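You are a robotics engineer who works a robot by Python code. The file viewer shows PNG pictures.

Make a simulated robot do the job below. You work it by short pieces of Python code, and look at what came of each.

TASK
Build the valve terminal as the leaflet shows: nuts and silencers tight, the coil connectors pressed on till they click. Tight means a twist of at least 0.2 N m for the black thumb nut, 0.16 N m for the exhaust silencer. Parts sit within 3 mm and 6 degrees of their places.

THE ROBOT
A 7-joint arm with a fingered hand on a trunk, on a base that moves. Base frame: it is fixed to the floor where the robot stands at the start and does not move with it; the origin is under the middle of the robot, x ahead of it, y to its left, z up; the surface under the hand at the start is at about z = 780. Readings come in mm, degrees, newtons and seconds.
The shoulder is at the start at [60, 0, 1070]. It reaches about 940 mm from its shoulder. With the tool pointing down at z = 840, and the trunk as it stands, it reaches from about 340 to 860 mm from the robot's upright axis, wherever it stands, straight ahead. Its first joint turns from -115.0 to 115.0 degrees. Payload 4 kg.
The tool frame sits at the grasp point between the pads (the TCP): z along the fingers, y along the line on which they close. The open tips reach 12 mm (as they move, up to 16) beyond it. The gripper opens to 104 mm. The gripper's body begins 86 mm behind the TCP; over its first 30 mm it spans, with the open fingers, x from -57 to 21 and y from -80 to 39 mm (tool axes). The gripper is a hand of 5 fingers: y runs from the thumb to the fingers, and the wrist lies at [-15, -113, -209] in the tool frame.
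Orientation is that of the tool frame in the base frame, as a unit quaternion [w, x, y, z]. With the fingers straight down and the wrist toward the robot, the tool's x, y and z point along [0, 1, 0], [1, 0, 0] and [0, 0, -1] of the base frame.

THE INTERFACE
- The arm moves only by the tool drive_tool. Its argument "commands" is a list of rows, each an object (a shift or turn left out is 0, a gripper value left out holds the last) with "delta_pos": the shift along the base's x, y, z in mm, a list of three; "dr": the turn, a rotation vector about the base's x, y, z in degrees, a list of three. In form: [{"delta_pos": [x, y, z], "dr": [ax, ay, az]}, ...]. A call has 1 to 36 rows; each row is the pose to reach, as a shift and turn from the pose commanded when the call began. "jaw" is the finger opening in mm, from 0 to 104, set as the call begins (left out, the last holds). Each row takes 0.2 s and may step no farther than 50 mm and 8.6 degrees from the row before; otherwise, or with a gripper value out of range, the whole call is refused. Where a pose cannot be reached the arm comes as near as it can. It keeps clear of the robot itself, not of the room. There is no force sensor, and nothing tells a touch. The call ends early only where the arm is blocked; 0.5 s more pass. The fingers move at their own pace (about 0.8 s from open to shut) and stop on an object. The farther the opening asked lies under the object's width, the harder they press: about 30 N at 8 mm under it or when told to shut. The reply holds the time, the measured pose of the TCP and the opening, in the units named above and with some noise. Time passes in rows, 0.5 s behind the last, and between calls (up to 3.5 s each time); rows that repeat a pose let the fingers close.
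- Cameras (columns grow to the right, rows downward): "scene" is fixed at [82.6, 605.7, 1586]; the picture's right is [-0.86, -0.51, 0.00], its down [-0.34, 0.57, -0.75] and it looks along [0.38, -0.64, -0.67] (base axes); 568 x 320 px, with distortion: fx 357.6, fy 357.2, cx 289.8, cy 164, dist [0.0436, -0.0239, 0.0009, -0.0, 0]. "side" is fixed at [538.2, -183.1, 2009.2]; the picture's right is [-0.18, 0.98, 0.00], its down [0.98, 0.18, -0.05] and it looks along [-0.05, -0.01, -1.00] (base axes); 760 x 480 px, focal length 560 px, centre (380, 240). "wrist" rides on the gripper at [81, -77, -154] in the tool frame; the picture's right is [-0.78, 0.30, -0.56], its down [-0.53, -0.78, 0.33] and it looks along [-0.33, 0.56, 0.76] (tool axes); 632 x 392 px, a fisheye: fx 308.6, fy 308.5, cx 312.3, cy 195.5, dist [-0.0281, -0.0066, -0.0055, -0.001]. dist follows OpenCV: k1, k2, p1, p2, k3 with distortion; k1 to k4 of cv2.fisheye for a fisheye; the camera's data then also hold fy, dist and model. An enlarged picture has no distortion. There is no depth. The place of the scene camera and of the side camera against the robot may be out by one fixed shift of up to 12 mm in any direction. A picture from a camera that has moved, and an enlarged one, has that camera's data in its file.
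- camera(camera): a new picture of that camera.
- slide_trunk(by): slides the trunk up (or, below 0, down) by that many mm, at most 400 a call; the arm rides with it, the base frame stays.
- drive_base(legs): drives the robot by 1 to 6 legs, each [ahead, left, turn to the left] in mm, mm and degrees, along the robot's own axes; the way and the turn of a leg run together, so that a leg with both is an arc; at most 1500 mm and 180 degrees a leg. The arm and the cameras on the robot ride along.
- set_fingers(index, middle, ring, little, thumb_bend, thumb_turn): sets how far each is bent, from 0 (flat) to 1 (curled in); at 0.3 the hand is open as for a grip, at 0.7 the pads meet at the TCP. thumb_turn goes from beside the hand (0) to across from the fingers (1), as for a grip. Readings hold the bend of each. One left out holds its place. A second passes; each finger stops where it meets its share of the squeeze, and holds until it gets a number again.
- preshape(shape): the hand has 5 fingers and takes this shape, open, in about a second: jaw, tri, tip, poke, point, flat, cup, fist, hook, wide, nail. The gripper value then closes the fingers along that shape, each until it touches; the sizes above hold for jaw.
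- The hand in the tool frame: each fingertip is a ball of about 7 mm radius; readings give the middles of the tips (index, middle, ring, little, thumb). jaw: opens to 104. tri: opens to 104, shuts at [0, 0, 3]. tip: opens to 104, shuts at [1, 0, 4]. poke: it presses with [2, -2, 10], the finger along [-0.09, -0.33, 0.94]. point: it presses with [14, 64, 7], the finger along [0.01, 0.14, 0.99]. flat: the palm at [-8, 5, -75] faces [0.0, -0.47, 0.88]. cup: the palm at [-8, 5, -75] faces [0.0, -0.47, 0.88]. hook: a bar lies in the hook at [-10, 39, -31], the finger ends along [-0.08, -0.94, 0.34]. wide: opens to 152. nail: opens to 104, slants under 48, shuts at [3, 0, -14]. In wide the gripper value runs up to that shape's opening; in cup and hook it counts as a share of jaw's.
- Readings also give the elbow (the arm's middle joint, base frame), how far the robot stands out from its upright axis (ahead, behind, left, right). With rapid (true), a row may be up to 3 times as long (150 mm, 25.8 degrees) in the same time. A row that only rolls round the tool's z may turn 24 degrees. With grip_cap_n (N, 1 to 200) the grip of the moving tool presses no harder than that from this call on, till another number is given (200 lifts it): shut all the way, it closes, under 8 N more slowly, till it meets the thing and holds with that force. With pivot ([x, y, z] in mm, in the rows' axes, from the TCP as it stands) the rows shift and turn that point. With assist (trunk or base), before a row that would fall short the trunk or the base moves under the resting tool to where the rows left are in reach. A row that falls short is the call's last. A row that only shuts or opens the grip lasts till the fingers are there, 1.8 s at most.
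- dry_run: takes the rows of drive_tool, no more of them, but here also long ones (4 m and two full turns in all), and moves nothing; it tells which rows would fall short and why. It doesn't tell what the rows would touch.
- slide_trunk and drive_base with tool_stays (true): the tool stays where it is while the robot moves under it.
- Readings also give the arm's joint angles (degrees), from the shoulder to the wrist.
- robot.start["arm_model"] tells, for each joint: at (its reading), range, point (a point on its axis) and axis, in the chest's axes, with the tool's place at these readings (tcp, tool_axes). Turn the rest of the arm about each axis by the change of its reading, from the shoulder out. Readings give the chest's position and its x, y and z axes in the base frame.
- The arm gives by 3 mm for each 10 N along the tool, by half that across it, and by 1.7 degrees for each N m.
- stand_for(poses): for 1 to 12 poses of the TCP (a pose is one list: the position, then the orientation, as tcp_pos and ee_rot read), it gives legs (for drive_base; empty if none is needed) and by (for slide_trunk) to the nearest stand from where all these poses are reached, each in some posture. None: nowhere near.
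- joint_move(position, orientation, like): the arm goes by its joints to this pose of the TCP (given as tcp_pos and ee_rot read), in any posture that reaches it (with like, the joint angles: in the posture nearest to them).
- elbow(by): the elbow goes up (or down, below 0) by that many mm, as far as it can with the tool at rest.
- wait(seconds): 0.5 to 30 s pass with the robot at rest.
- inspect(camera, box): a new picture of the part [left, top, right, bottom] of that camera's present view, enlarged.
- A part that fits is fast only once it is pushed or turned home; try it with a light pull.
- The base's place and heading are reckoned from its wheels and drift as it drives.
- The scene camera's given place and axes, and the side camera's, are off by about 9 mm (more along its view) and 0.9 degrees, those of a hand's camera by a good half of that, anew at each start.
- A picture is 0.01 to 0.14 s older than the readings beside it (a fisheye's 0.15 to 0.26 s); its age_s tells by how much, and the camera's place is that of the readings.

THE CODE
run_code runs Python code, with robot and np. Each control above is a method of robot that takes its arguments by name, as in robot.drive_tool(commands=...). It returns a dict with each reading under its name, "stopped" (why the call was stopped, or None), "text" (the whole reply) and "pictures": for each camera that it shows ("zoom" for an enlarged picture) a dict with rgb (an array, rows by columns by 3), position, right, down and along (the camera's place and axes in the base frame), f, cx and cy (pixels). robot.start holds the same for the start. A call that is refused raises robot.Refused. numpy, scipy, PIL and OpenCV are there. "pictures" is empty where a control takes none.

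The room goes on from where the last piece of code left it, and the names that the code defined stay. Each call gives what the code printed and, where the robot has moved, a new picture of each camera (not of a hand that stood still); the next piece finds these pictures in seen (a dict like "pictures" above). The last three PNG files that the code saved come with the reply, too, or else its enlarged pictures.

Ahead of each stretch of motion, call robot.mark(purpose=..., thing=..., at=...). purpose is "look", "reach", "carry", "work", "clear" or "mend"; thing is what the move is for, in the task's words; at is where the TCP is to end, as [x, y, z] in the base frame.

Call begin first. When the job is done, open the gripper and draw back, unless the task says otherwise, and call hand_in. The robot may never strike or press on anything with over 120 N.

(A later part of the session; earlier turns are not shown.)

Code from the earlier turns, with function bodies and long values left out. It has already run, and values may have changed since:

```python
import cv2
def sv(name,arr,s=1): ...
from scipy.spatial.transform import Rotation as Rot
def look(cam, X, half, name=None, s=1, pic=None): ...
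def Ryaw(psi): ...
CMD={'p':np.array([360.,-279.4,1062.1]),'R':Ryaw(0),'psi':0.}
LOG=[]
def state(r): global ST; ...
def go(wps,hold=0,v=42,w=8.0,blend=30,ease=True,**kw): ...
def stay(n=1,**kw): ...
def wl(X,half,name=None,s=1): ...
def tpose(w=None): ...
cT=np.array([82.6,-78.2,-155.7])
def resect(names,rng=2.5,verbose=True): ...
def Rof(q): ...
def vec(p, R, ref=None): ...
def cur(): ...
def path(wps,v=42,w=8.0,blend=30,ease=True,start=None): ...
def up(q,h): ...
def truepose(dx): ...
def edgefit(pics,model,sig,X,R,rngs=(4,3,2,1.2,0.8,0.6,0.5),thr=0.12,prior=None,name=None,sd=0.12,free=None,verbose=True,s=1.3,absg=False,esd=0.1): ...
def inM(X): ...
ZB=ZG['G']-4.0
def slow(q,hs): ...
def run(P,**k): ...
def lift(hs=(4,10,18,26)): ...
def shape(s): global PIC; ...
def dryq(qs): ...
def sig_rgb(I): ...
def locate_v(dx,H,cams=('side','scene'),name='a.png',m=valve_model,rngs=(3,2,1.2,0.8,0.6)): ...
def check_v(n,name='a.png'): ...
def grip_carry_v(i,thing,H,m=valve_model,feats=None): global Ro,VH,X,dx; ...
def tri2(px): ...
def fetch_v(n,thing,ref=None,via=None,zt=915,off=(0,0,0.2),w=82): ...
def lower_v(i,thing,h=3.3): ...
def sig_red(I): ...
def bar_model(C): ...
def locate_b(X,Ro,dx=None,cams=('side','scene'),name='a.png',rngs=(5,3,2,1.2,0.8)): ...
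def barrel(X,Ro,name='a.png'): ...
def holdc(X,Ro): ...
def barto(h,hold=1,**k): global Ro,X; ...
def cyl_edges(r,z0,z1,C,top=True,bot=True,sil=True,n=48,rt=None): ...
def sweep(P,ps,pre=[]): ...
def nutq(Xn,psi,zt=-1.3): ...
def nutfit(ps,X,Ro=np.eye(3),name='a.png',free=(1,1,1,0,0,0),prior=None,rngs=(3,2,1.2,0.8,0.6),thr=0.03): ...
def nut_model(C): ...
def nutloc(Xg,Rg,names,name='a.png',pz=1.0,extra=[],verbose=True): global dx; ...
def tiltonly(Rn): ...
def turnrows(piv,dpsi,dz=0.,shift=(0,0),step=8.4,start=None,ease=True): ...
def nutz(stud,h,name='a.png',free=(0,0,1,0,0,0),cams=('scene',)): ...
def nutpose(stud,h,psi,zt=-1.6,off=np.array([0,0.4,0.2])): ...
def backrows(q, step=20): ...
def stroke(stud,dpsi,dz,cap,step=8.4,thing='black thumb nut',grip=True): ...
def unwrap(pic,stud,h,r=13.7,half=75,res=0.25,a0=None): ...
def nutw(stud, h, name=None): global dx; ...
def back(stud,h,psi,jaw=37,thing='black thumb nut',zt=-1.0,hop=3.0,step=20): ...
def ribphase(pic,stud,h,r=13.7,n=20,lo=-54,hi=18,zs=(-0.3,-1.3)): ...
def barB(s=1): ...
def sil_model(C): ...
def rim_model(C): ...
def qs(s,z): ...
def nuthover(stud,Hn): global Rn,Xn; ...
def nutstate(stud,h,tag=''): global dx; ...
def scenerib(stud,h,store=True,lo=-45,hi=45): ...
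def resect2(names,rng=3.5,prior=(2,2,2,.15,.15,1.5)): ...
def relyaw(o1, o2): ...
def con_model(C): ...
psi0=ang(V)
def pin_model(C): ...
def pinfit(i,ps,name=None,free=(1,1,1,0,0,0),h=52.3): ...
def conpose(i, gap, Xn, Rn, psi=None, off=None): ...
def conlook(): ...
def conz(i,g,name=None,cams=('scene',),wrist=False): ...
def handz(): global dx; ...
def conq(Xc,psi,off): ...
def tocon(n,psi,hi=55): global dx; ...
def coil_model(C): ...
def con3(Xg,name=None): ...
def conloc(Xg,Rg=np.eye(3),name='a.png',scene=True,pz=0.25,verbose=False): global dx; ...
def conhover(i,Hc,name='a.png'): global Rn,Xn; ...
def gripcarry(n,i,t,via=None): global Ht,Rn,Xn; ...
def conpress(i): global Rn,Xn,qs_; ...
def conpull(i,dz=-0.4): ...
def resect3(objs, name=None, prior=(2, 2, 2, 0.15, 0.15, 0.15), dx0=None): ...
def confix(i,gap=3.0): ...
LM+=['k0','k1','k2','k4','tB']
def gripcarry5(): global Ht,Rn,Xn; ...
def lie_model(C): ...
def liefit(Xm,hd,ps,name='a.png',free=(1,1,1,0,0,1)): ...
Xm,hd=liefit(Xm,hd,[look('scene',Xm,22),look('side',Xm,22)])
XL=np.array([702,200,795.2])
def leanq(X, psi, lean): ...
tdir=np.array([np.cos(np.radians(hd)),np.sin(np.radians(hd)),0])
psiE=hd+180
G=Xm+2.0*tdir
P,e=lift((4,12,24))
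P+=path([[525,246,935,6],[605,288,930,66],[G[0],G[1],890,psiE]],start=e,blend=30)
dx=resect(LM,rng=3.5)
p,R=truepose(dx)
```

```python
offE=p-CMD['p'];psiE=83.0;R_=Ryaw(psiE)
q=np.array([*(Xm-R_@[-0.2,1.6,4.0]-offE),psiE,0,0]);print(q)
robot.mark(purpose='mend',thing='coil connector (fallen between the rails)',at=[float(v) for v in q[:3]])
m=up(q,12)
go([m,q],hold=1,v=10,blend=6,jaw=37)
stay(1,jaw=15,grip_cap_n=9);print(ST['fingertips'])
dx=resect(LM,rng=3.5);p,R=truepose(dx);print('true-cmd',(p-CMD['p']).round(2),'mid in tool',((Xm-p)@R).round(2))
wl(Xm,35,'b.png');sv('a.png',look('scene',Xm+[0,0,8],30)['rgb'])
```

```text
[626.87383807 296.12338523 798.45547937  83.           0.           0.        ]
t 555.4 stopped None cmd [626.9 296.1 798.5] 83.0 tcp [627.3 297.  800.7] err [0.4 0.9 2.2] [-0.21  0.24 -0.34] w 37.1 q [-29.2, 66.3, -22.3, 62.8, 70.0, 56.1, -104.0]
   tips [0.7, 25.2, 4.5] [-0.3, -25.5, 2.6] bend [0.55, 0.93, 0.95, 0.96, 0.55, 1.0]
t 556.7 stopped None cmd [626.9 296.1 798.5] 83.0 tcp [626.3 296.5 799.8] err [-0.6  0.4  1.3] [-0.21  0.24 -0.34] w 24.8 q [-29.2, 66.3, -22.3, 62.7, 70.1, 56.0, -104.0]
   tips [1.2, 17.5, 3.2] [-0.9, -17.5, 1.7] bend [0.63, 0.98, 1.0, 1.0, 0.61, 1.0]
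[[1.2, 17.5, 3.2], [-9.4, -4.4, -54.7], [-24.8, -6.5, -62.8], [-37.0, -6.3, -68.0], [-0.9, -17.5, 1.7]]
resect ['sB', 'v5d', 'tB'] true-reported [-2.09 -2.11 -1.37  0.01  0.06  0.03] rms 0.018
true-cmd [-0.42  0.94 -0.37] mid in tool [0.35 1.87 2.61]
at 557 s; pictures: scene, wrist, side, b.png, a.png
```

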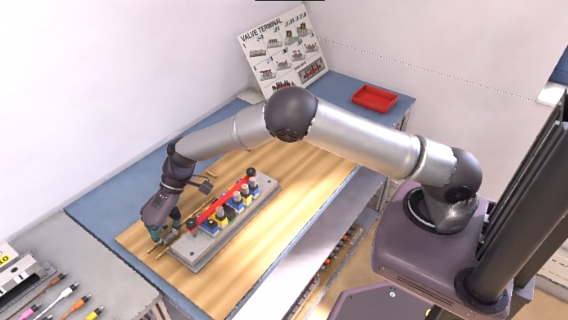

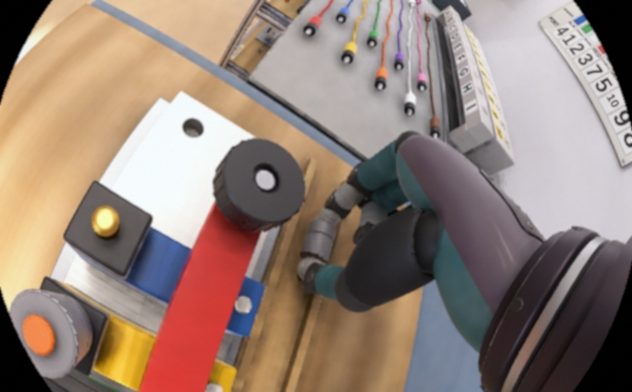

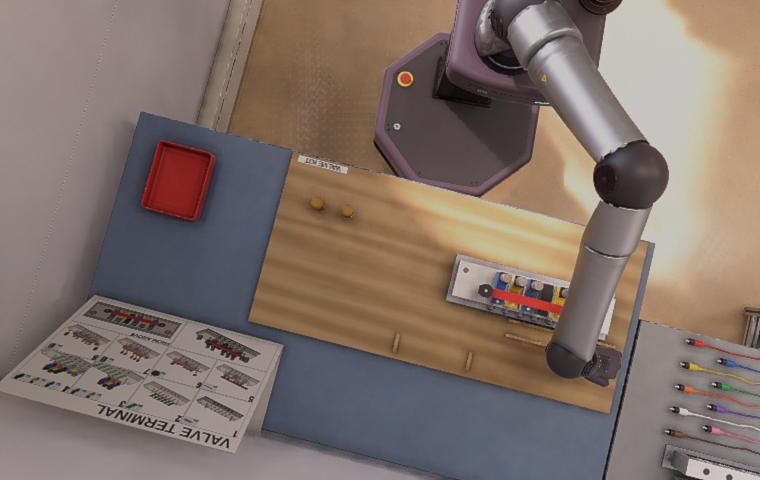

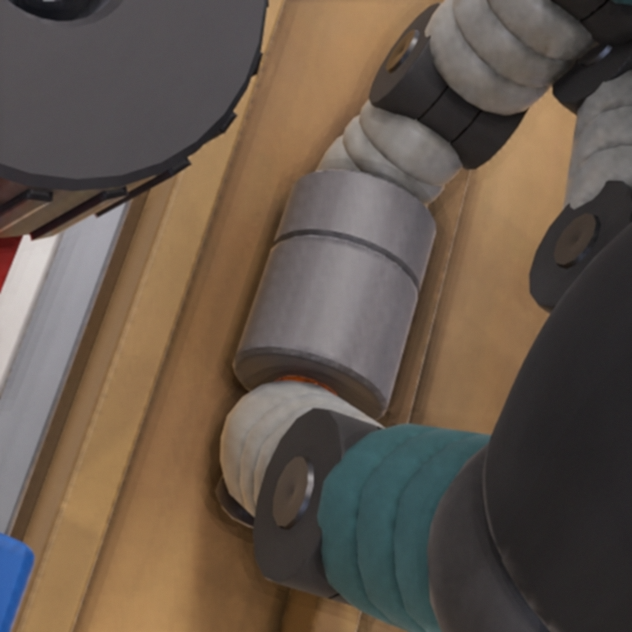

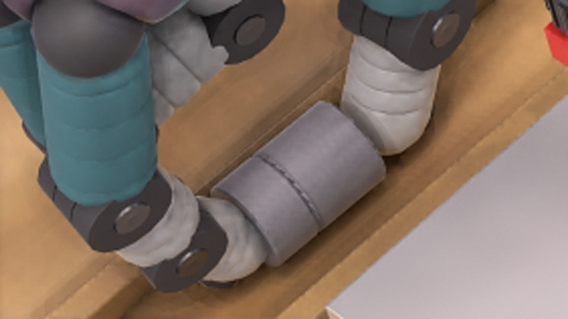

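```python
c=cur();q=np.array([702,198,c[2]+0.2,84,0,0.])
robot.mark(purpose='mend',thing='coil connector (lay it on the open board)',at=[float(v) for v in q[:3]])
P,e=lift((2,6,13))
P+=path([up(c,22)+[4,-3,0,0,0,0],up(q,20),up(q,1.5)],start=e,v=24,blend=14)+slow(q,(0.5,0,0))
run(P);print(ST['fingertips'])
Xg=q[:3]+Ryaw(84)@[0,1.9,2.8]
XL,hl=liefit(Xg,84-180,[look('scene',Xg,22)],free=(1,1,0,0,0,1))
wl(Xg,35,'b.png');sv('c.png',look('scene',Xg+[0,0,8],30)['rgb'])
```

```text
t 560.5 stopped None cmd [702.  198.  798.7] 84.0 tcp [702.3 199.6 800.8] err [0.3 1.6 2.1] [-0.12 -0.11 -0.19] w 20.4 q [-16.1, 75.1, -23.9, 43.5, 66.1, 67.5, -102.5]
   tips [0.7, 13.9, 3.5] [1.1, -16.5, 2.0] bend [0.65, 1.0, 1.0, 1.0, 0.62, 1.0]
[[0.7, 13.9, 3.5], [-9.5, -2.1, -59.6], [-24.6, -4.4, -65.8], [-37.4, -5.3, -69.2], [1.1, -16.5, 2.0]]
fit [('scene', 71, 72, 0.032)] e [-0.] sd [0.17 0.13 0.66]
mid [700.9  200.16 795.86] heading of top -97.1
at 561 s; pictures: scene, wrist, side, a.png, b.png, c.png
```

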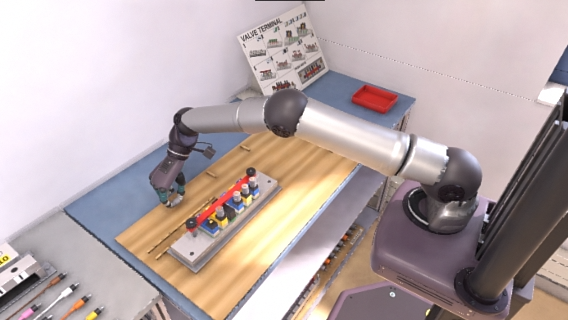

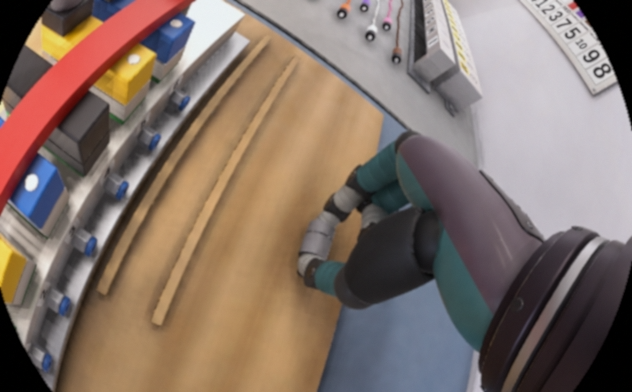

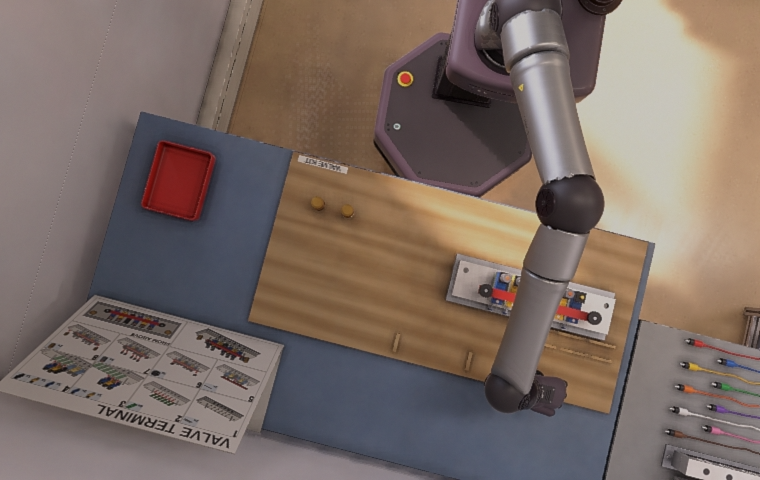

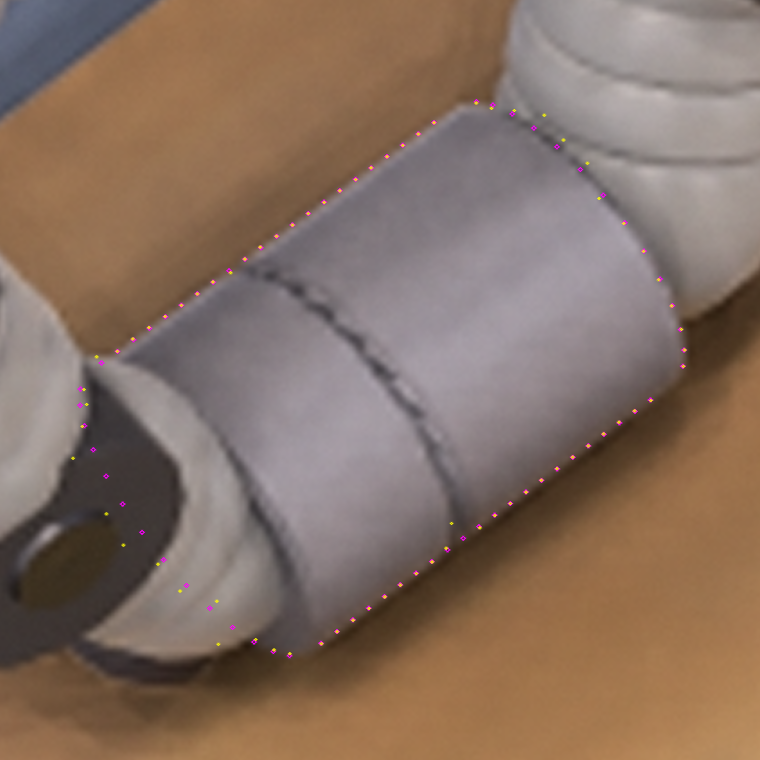

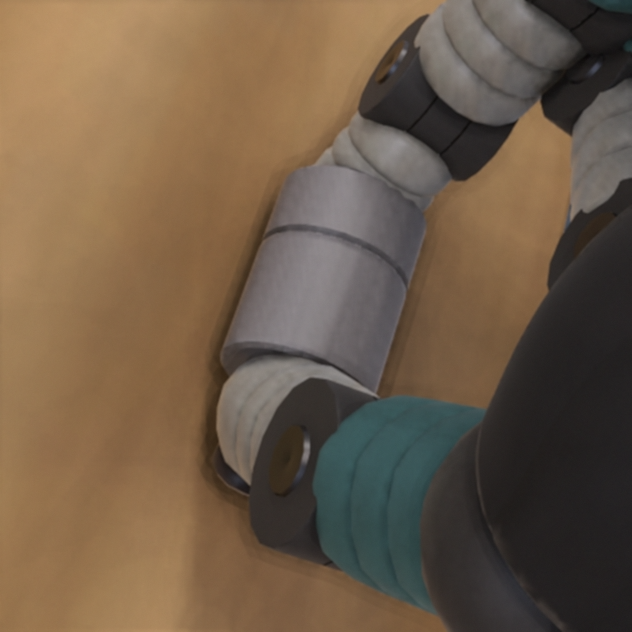

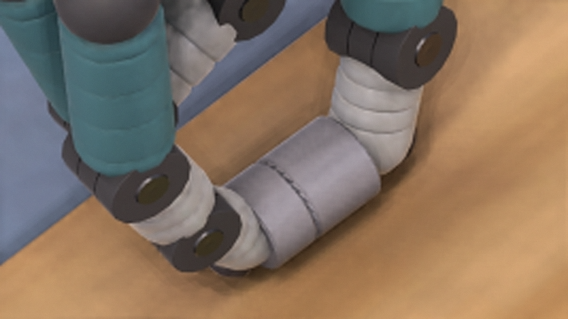

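```python
c=cur();q=leanq(XL+[0,0,30],-6,-33)
robot.mark(purpose='mend',thing='coil connector (regrip across its body)',at=[float(v) for v in q[:3]])
P=slow(c,(0,0,3,9,18,26));e=up(c,26)
m=(e*0.85+q*0.15);m[2]=e[2]+10
P+=path([m,q],start=e,blend=10,w=8.2)
run(P+[P[-1]],jaw=36);print(ST['fingertips'])
Xg=XL.copy();Xg[2]=795.3
sv('b.png',np.hstack([wl(Xg,45)['rgb'],cv2.resize(look('scene',Xg+[0,0,15],60)['rgb'],(1122,632))]));sv('c.png',look('side',Xg,60)['rgb'])
XL,hl=liefit(Xg,hl,[look('scene',Xg,22),look('side',Xg,22)],free=(1,1,0,0,0,1))
```

```text
t 566.2 stopped None cmd [700.9 200.2 825.9] -6.0 tcp [700.5 201.1 826.7] err [-0.4  0.9  0.8] [-0.08  0.06  0.1 ] w 34.9 q [-16.5, 57.4, -10.5, 82.6, 110.8, 21.6, -71.4]
   tips [0.7, 25.5, 4.1] [0.4, -26.1, 3.5] bend [0.55, 0.93, 0.95, 0.96, 0.55, 1.0]
[[0.7, 25.5, 4.1], [-8.4, -4.0, -46.6], [-25.2, -7.2, -54.8], [-36.1, -8.8, -62.2], [0.4, -26.1, 3.5]]
fit [('scene', 72, 72, 0.07), ('side', 27, 72, 0.116)] e [-0.03 -0.07] sd [0.18 0.09 0.61]
mid [701.25 199.79 795.3 ] heading of top -95.2
at 566 s; pictures: scene, wrist, side, b.png, c.png, a.png
```

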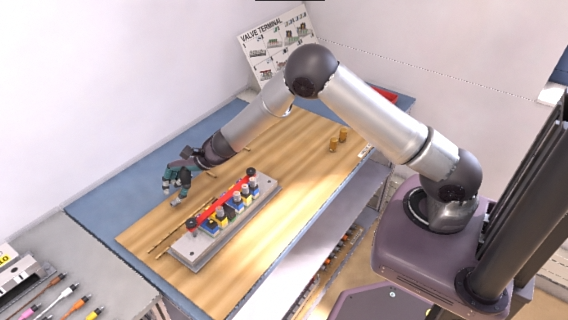

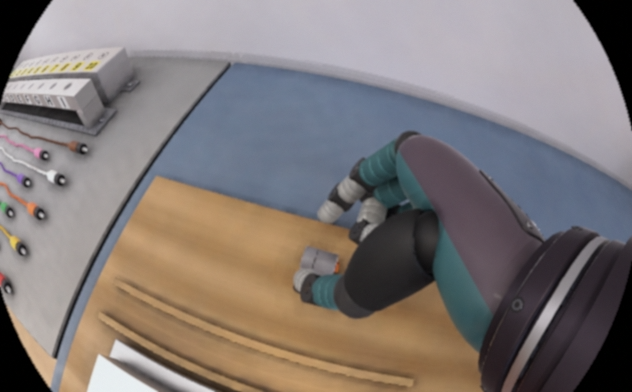

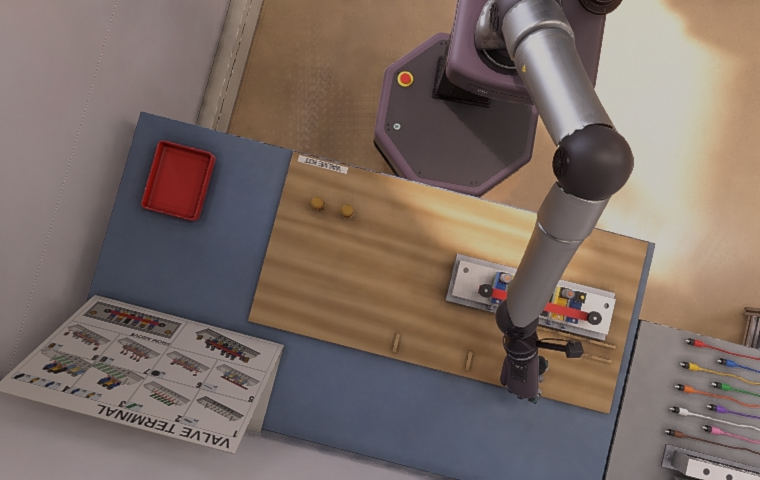

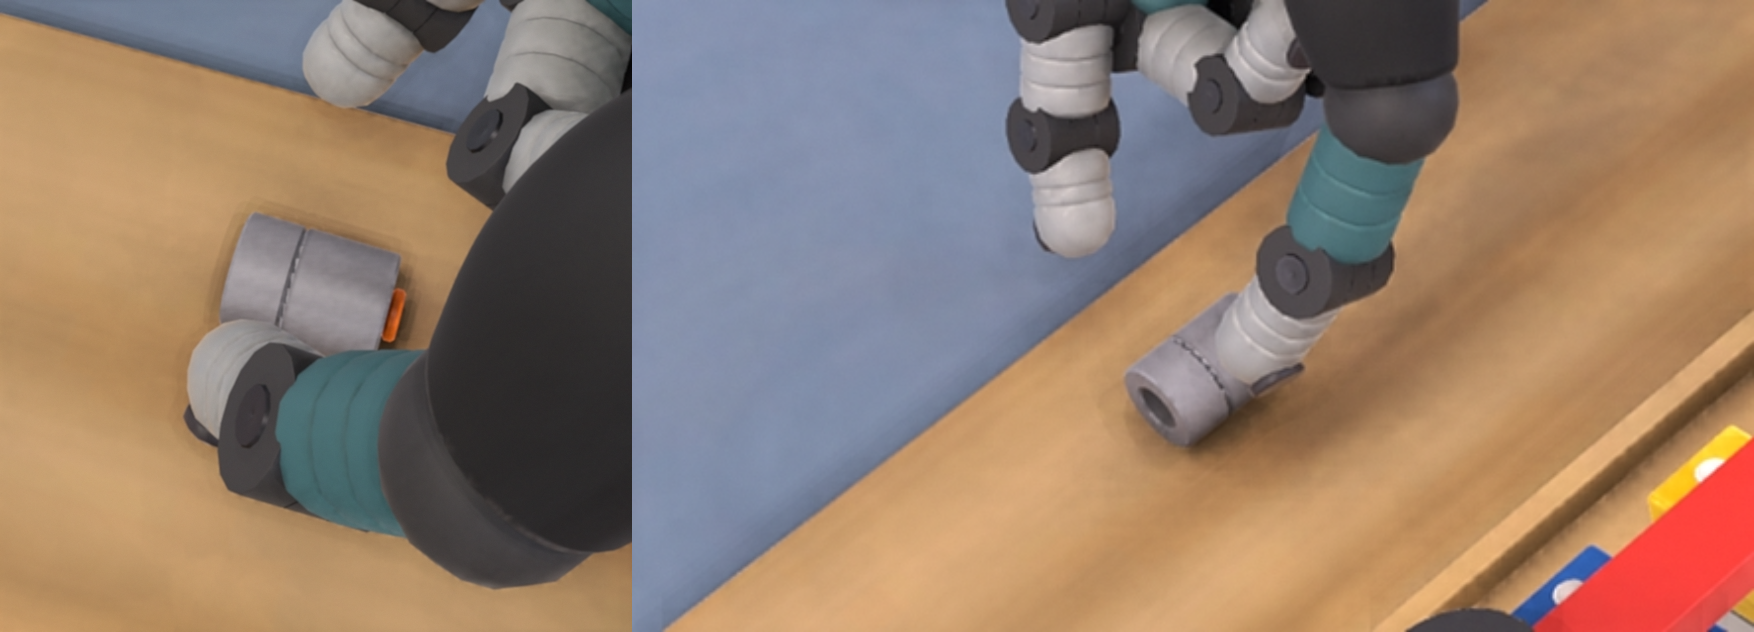

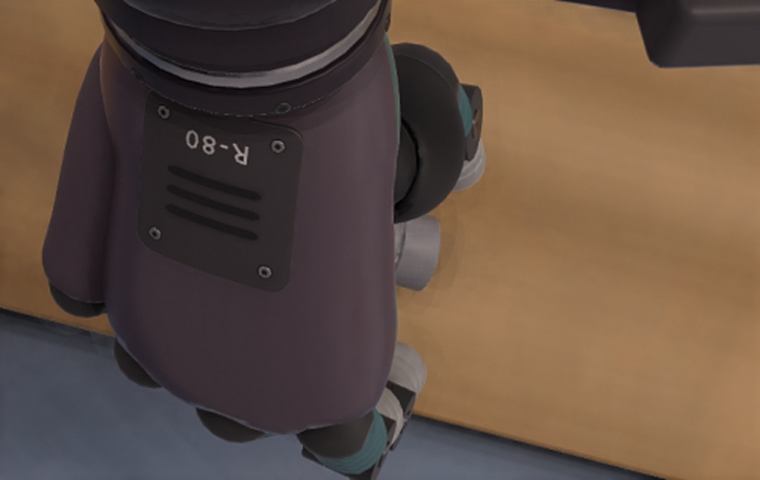

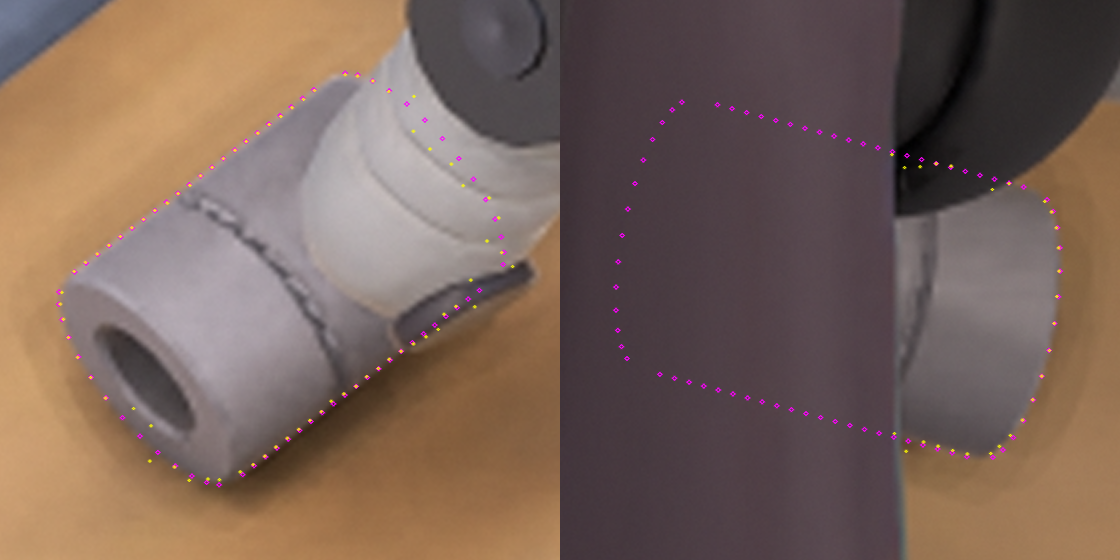

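```python
Xw,hw=liefit(XL,hl,[wl(XL,22)],free=(1,1,1,0,0,1))
Xw2,hw2=liefit(XL,hl,[wl(XL,22)],free=(1,1,0,0,0,1),name=None)
p,R=tpose();print('reported-cmd',(p-CMD['p']).round(2),'true-cmd',(p-CMD['p']+XL-Xw).round(2),(p-CMD['p']+XL-Xw2).round(2))
```

```text
fit [('wrist', 58, 66, 0.042)] e [-0.02] sd [1.07 0.15 2.55 0.48]
mid [701.6  200.69 795.16] heading of top -95.5
fit [('wrist', 61, 66, 0.048)] e [-0.02] sd [0.12 0.08 0.47]
mid [701.53 200.68 795.3 ] heading of top -95.5
reported-cmd [ 1.13  1.36 -0.41] true-cmd [ 0.78  0.45 -0.27] [ 0.85  0.47 -0.41]
at 566 s; pictures: a.png
```

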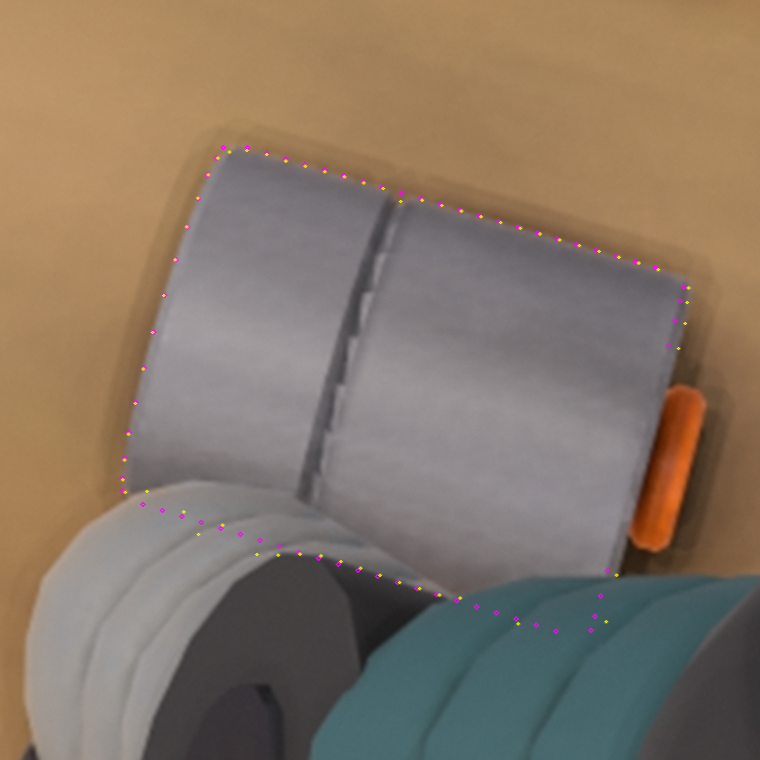

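```python
tdir=np.array([np.cos(np.radians(hl)),np.sin(np.radians(hl)),0]);psiL=-5.3
GP=XL+3.5*tdir;tp=np.array([0.4,-0.4,3.5]);offL=np.array([0.8,0.5,-0.1])
q=leanq(GP,psiL,-35);q[:3]=GP-Rof(q)@tp-offL;print(q)
robot.mark(purpose='mend',thing='coil connector (regrip across its body)',at=[float(v) for v in q[:3]])
go([up(q,16),q],hold=1,v=12,blend=6,jaw=30)
stay(1,jaw=9,grip_cap_n=6);print(ST['fingertips'])
sv('b.png',np.hstack([wl(XL,35)['rgb'],cv2.resize(look('scene',XL+[0,0,5],25)['rgb'],(1122,632))]));sv('c.png',look('scene',XL+[0,-30,25],70)['rgb'])
```

```text
[700.31537905 193.44200709 798.03760158  -5.3         34.85036444  -3.23297056]
t 567.6 stopped None cmd [700.3 193.4 798. ] -5.3 tcp [701.7 194.6 799.8] err [1.4 1.2 1.8] [-0.16 -0.15  0.15] w 33.0 q [-15.5, 61.3, -11.1, 81.7, 117.0, 25.7, -77.4]
   tips [0.8, 22.1, 4.6] [0.0, -23.0, 2.7] bend [0.58, 0.93, 0.95, 0.96, 0.57, 1.0]
t 569.1 stopped None cmd [700.3 193.4 798. ] -5.3 tcp [701.7 194.6 799.3] err [1.4 1.2 1.3] [-0.16 -0.1  -0.  ] w 17.3 q [-15.5, 61.4, -11.1, 81.7, 117.1, 25.7, -77.4]
   tips [0.8, 14.5, 3.4] [1.5, -14.8, 3.0] bend [0.65, 0.98, 0.99, 1.0, 0.64, 1.0]
[[0.8, 14.5, 3.4], [-8.0, -3.2, -55.3], [-25.4, -5.6, -62.2], [-35.4, -6.6, -67.4], [1.5, -14.8, 3.0]]
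at 569 s; pictures: scene, wrist, side, b.png, c.png
```

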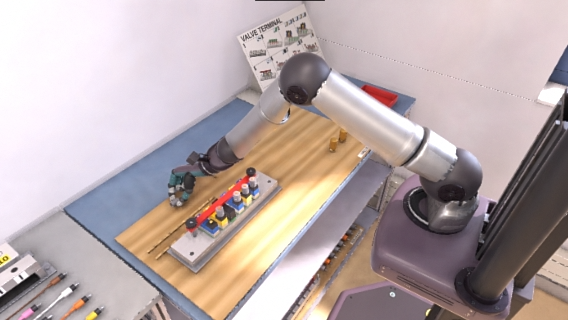

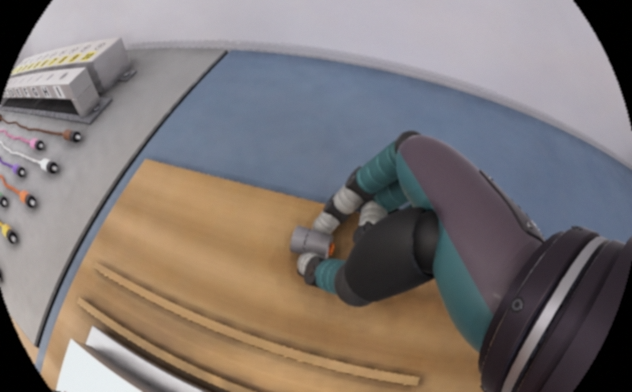

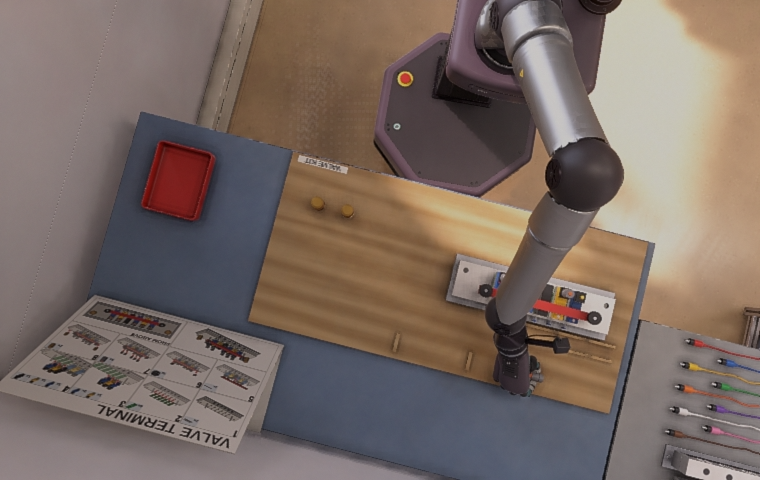

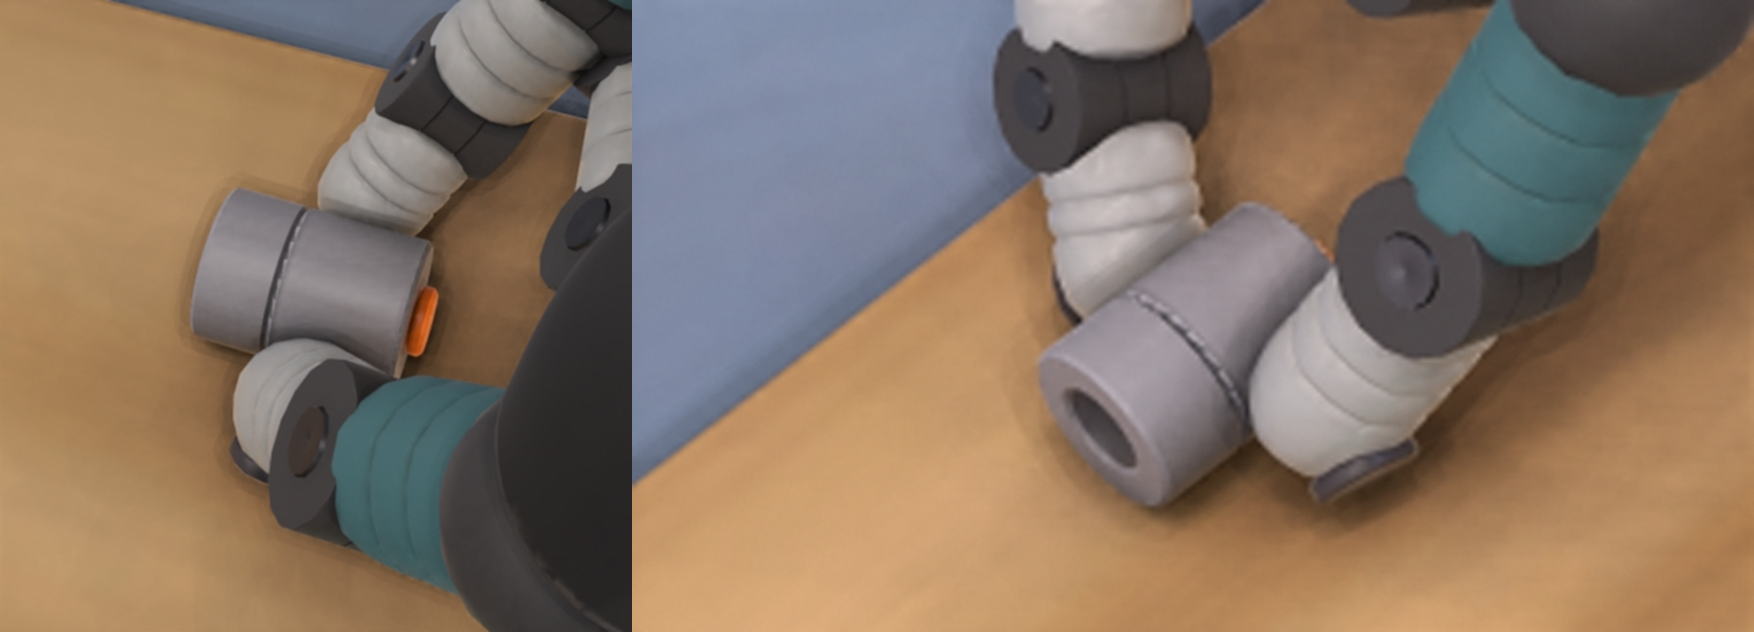

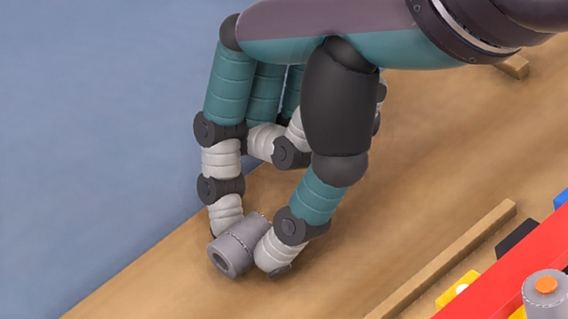

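```python
def leanrow(Xp,l):
    q=leanq(Xp,psiL,l);q[:3]=Xp-Rof(q)@tp-offL;return (q[:3],Rof(q),q[3])
P=[leanrow(GP+[0,0,h],l) for h,l in((1.5,-35),(5,-33),(9,-28),(12,-21))]
for l in np.linspace(-21,44,9)[1:]: P.append(leanrow(GP+[0,0,13.5],l))
P+=[leanrow(GP+[0,0,h],l) for h,l in((12.5,49.5),(11,52),(10,52.5),(10,52.5))]
rr=dryq([vec(a,b,ref=psiL) for a,b,_ in P])
if 'every row is in reach' in rr['text']:
    robot.mark(purpose='mend',thing='coil connector (stand it upright)',at=[float(v) for v in P[-1][0]])
    run(P);print(ST['fingertips'],ST['elbow'])
    Xg=GP+[0,0,10+10.2]
    sv('b.png',np.hstack([wl(Xg-[0,0,12],35)['rgb'],cv2.resize(look('scene',Xg-[0,0,12],25)['rgb'],(1122,632))]));sv('c.png',look('side',Xg,40)['rgb'])
```

```text
every row is in reach

t 572.6 stopped None cmd [700.8 198.3 807.8] -5.3 tcp [700.5 198.4 809. ] err [-0.3  0.1  1.2] [-0.02 -0.08 -0.17] w 16.9 q [-52.8, 98.2, -81.9, 37.5, 25.5, 64.1, 24.0]
   tips [-0.3, 13.0, 4.2] [1.5, -14.8, 3.0] bend [0.64, 0.98, 0.99, 1.0, 0.64, 1.0]
[[-0.3, 13.0, 4.2], [-9.1, -3.9, -55.1], [-24.9, -6.4, -61.2], [-35.9, -7.6, -67.3], [1.5, -14.8, 3.0]] [267.9, 274.6, 1022.6]
at 573 s; pictures: scene, wrist, side, b.png, c.png
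```

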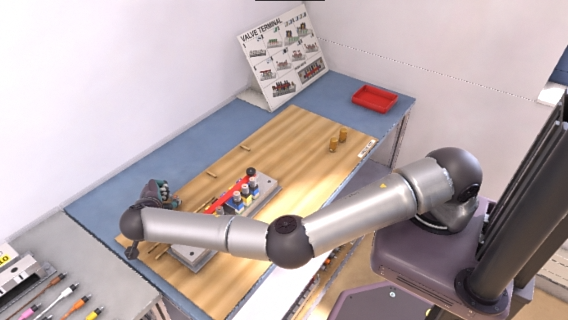

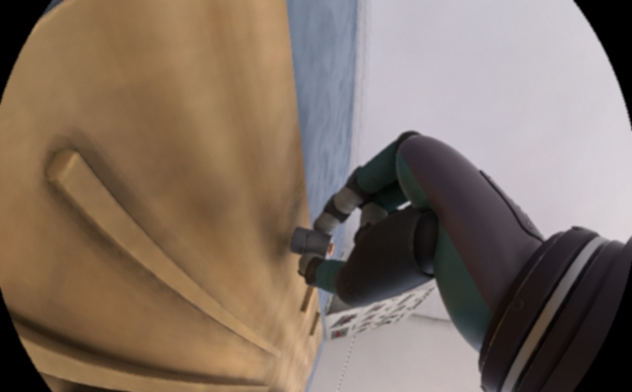

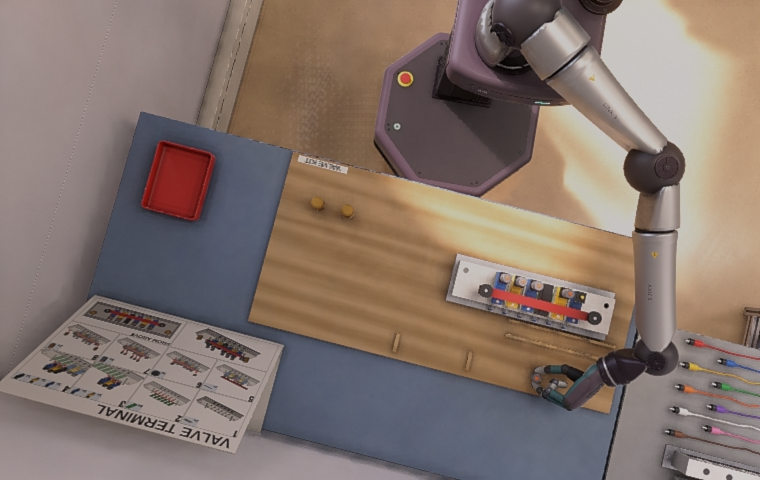

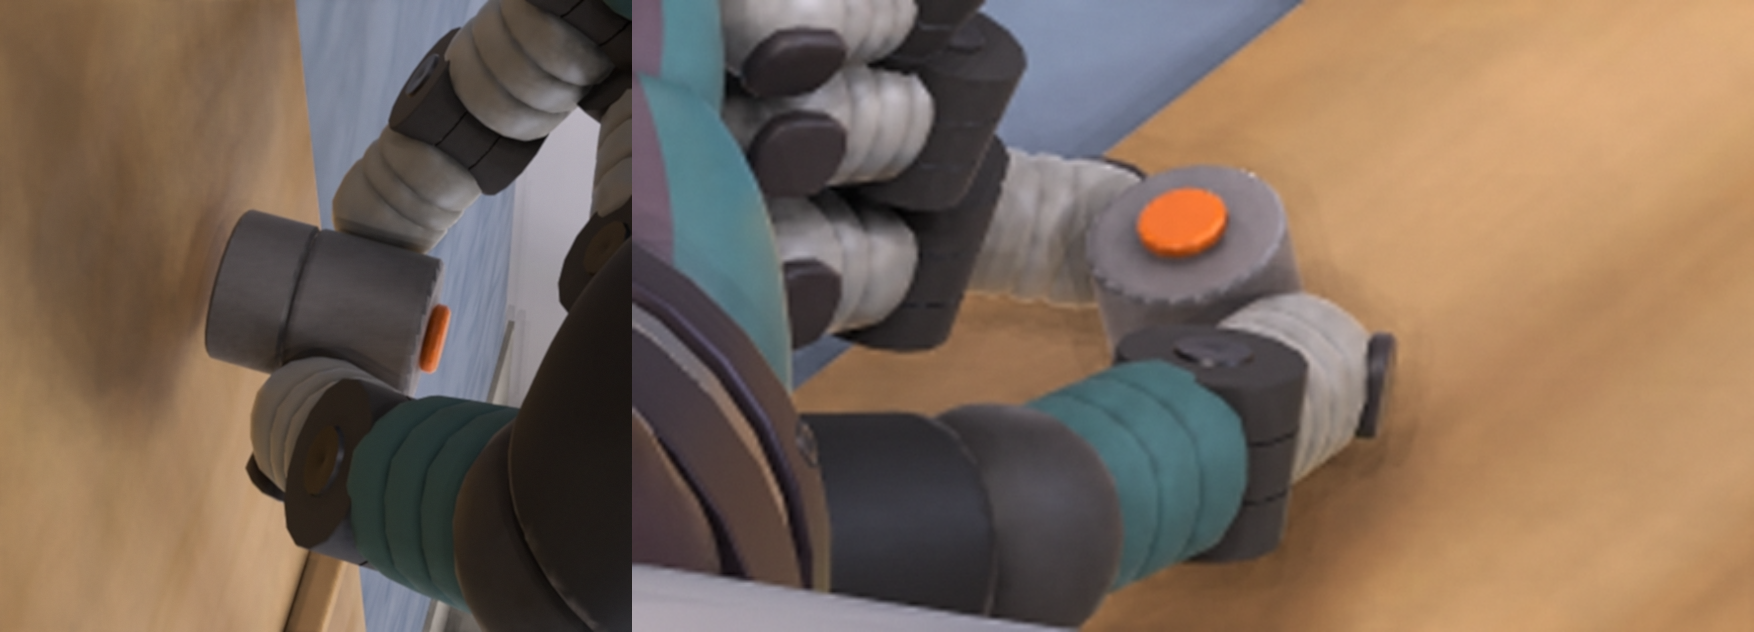

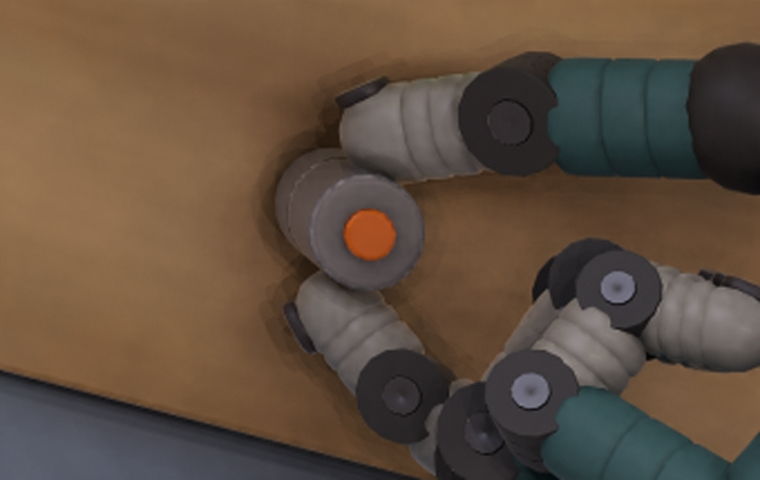

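```python
Xg=GP+[0,0,20.2]
ps=[look(c,Xg-[0,0,12],17) for c in('scene','side')]
Xc,Rc=edgefit(ps,con_model,sig_rgb,Xg,np.eye(3),rngs=(3,2,1.5,1,0.6),thr=0.03,free=(1,1,1,1,1,0),name='a.png',esd=0.08)
print(Xc.round(2),'tilt',np.degrees(Rc[:2,2]).round(1),'bottom above board',Xc[2]-25.7-ZB)
```

```text
fit [('scene', 80, 88, 0.225), ('side', 88, 88, 0.078)] e [ 0.01 -0.  ] sd [0.08 0.07 0.13 0.29 0.26]
[700.37 194.62 815.51] tilt [ 0.  -3.3] bottom above board 3.672807903078933
at 573 s; pictures: a.png
```

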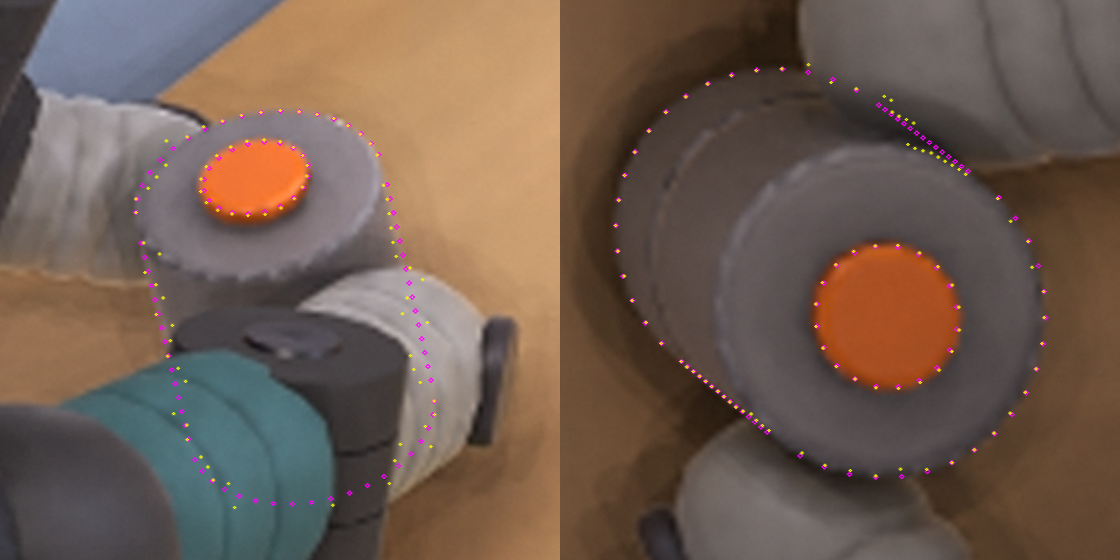

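```python
c=cur();robot.mark(purpose='mend',thing='coil connector (stand it upright)',at=[float(v) for v in up(c,-3.7)[:3]])
run(slow(c,(-1.5,-2.9,-3.7,-3.7)))
GP2=GP+[0,0,6.3]
P=[leanrow(GP2+[0,0,h],l) for h,l in((0,52.5),(0,52.5),(3,50),(8,44))]
for i,l in enumerate(np.linspace(44,4,6)[1:]): P.append(leanrow(GP2+[0,0,14+5*i],l))
P+=[leanrow(GP2+[0,0,37],0.5),leanrow(GP2+[0,0,38],0)]
robot.mark(purpose='mend',thing='coil connector (regrip from the top)',at=[float(v) for v in P[-1][0]])
run(P,jaw=36)
shape('tri');print(ST['elbow'])
Xg=np.array([700.4,196,ZB+25.7])
sv('b.png',np.hstack([wl(Xg-[0,0,12],45)['rgb'],cv2.resize(look('scene',Xg-[0,0,12],35)['rgb'],(1122,632))]))
```

```text
t 573.7 stopped None cmd [700.8 198.3 804.1] -5.3 tcp [700.2 199.5 805.4] err [-0.6  1.2  1.3] [-0.02 -0.08 -0.17] w 17.3 q [-52.6, 98.6, -81.8, 37.1, 25.5, 64.1, 24.3]
   tips [1.1, 13.0, 3.3] [0.0, -13.3, 1.4] bend [0.65, 0.98, 0.99, 1.0, 0.64, 1.0]
t 577.2 stopped None cmd [700.5 195.4 843.2] -5.3 tcp [700.6 197.1 844.1] err [0.1 1.7 0.9] [-0.15  0.17  0.03] w 37.7 q [-47.9, 66.4, -50.9, 74.2, 57.2, 26.5, -6.8]
   tips [0.0, 24.8, 3.9] [0.1, -25.4, 2.3] bend [0.56, 0.93, 0.95, 0.96, 0.55, 1.0]
t 578.1 stopped None cmd [700.5 195.4 843.2] -5.3 tcp [700.7 196.9 844.4] err [0.2 1.5 1.2] [-0.15  0.17  0.03] w 96.0 q [-47.9, 66.4, -50.9, 74.1, 57.1, 26.6, -6.8]
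   tips [7.0, 58.5, 3.4] [0.0, -59.4, 2.0] bend [0.31, 0.33, 0.95, 0.96, 0.34, 0.98]
[[7.0, 58.5, 3.4], [-8.6, 54.8, 5.0], [-25.0, -6.7, -54.6], [-35.7, -7.4, -62.2], [0.0, -59.4, 2.0]]
[277.1, 239.1, 1212.0]
at 578 s; pictures: scene, wrist, side, b.png
```

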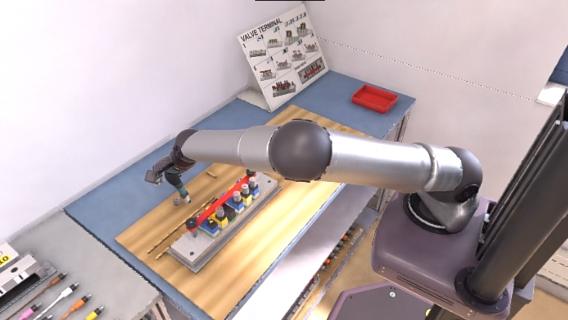

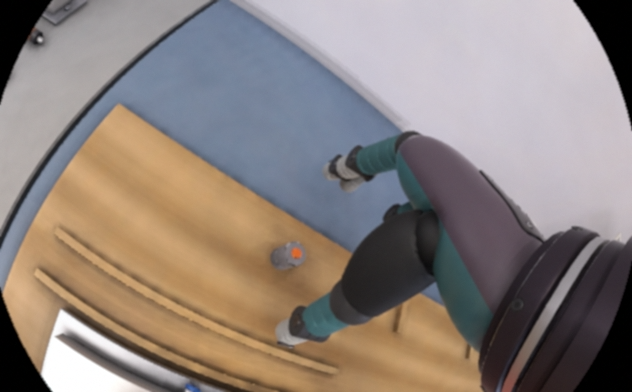

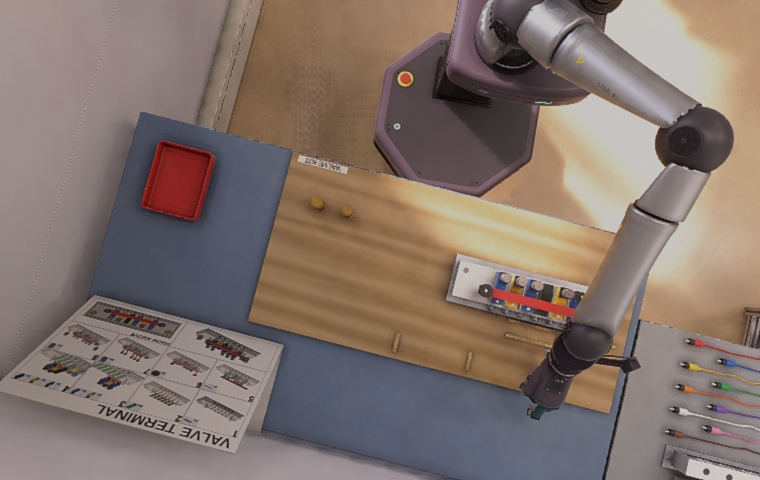

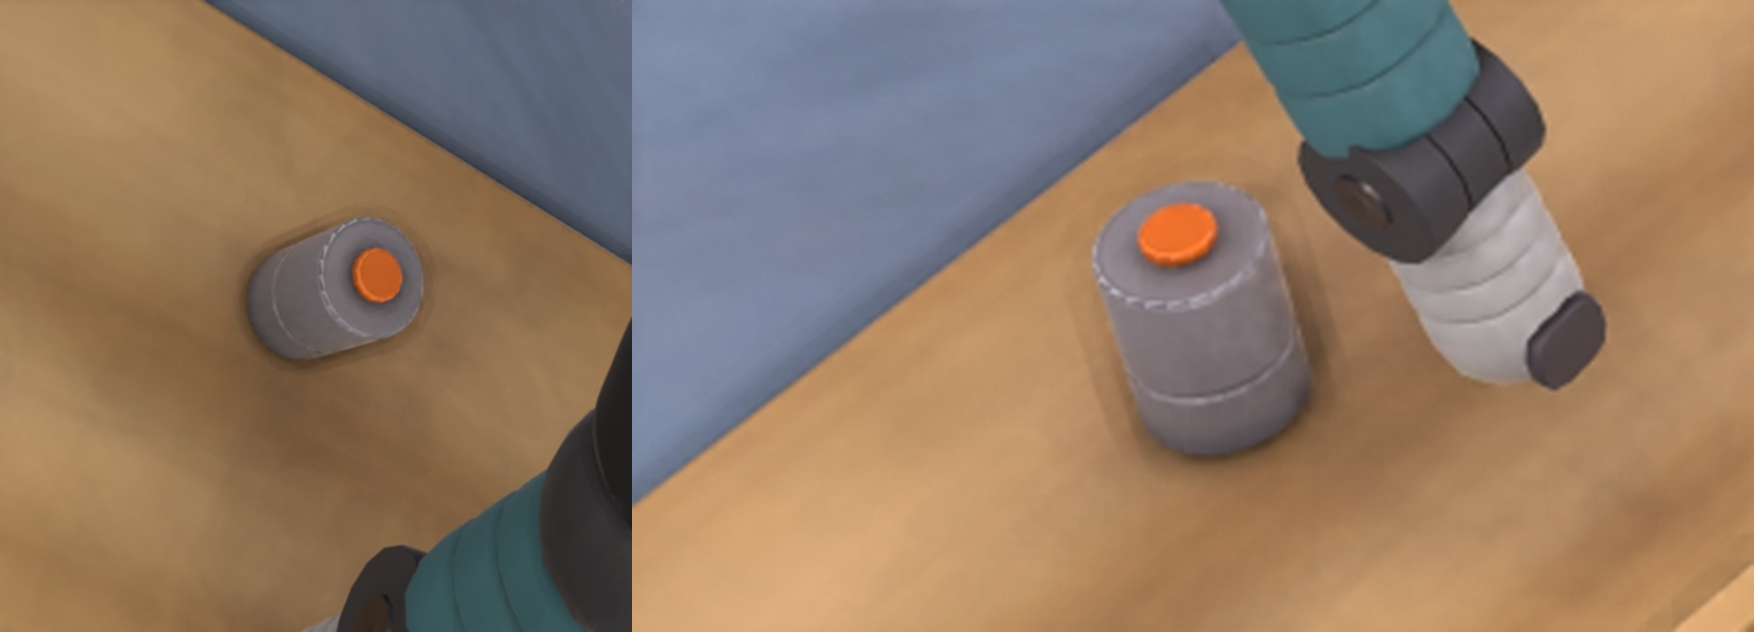

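```python
Xs,_=edgefit([look('scene',Xg-[0,0,12],17)],con_model,sig_rgb,Xg,np.eye(3),rngs=(3,2,1.2,0.8,0.6),thr=0.03,free=(1,1,0,0,0,0),esd=0.08)
Xw,_=edgefit([wl(Xg-[0,0,12],22)],con_model,sig_rgb,Xs,np.eye(3),rngs=(3,2,1.2,0.8,0.6),thr=0.03,free=(1,1,0,0,0,0),esd=0.08)
p,R=tpose();offc=p-CMD['p']+Xs-Xw;print(Xs.round(2),Xw.round(2),'true-cmd',offc.round(2))
offc[2]=0.2
q=conq(Xs,psi0,offc);robot.mark(purpose='reach',thing='coil connector',at=[float(v) for v in q[:3]])
go([up(q,22),q],hold=1,v=14,blend=8,jaw=32,grip_cap_n=17)
Xw,_=edgefit([wl(Xg-[0,0,12],22)],con_model,sig_rgb,Xs,np.eye(3),rngs=(3,2,1.2,0.8,0.6),thr=0.03,free=(1,1,0,0,0,0),esd=0.08,name='a.png')
p,R=tpose();t=(Xw-p)@R;print('top in tool',t.round(2),ST['fingertips'])
wl(Xs-[0,0,8],40,'b.png');
```

```text
fit [('scene', 88, 88, 0.087)] e [0.05] sd [0.1  0.08]
fit [('wrist', 86, 86, 0.043)] e [-0.02] sd [0.06 0.06]
[700.18 194.94 811.83] [701.82 194.39 811.83] true-cmd [ 0.16  0.57 -0.61]
t 582.7 stopped None cmd [699.3 194.4 804.6] -4.4 tcp [699.9 194.8 806.3] err [0.6 0.4 1.7] [-0.01 -0.16  0.11] w 30.7 q [-45.4, 68.5, -45.8, 74.2, 59.0, 21.3, -10.4]
   tips [9.0, 22.8, 3.8] [0.4, -22.5, 3.2] bend [0.58, 0.58, 0.95, 0.96, 0.58, 1.0]
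fit [('wrist', 83, 86, 0.06)] e [0.06] sd [0.07 0.07]
top in tool [-0.45  0.86 -6.6 ] [[9.0, 22.8, 3.8], [-9.0, 22.7, 4.3], [-25.0, -6.7, -54.6], [-36.1, -7.6, -61.4], [0.4, -22.5, 3.2]]
at 583 s; pictures: scene, wrist, side, a.png, b.png
```

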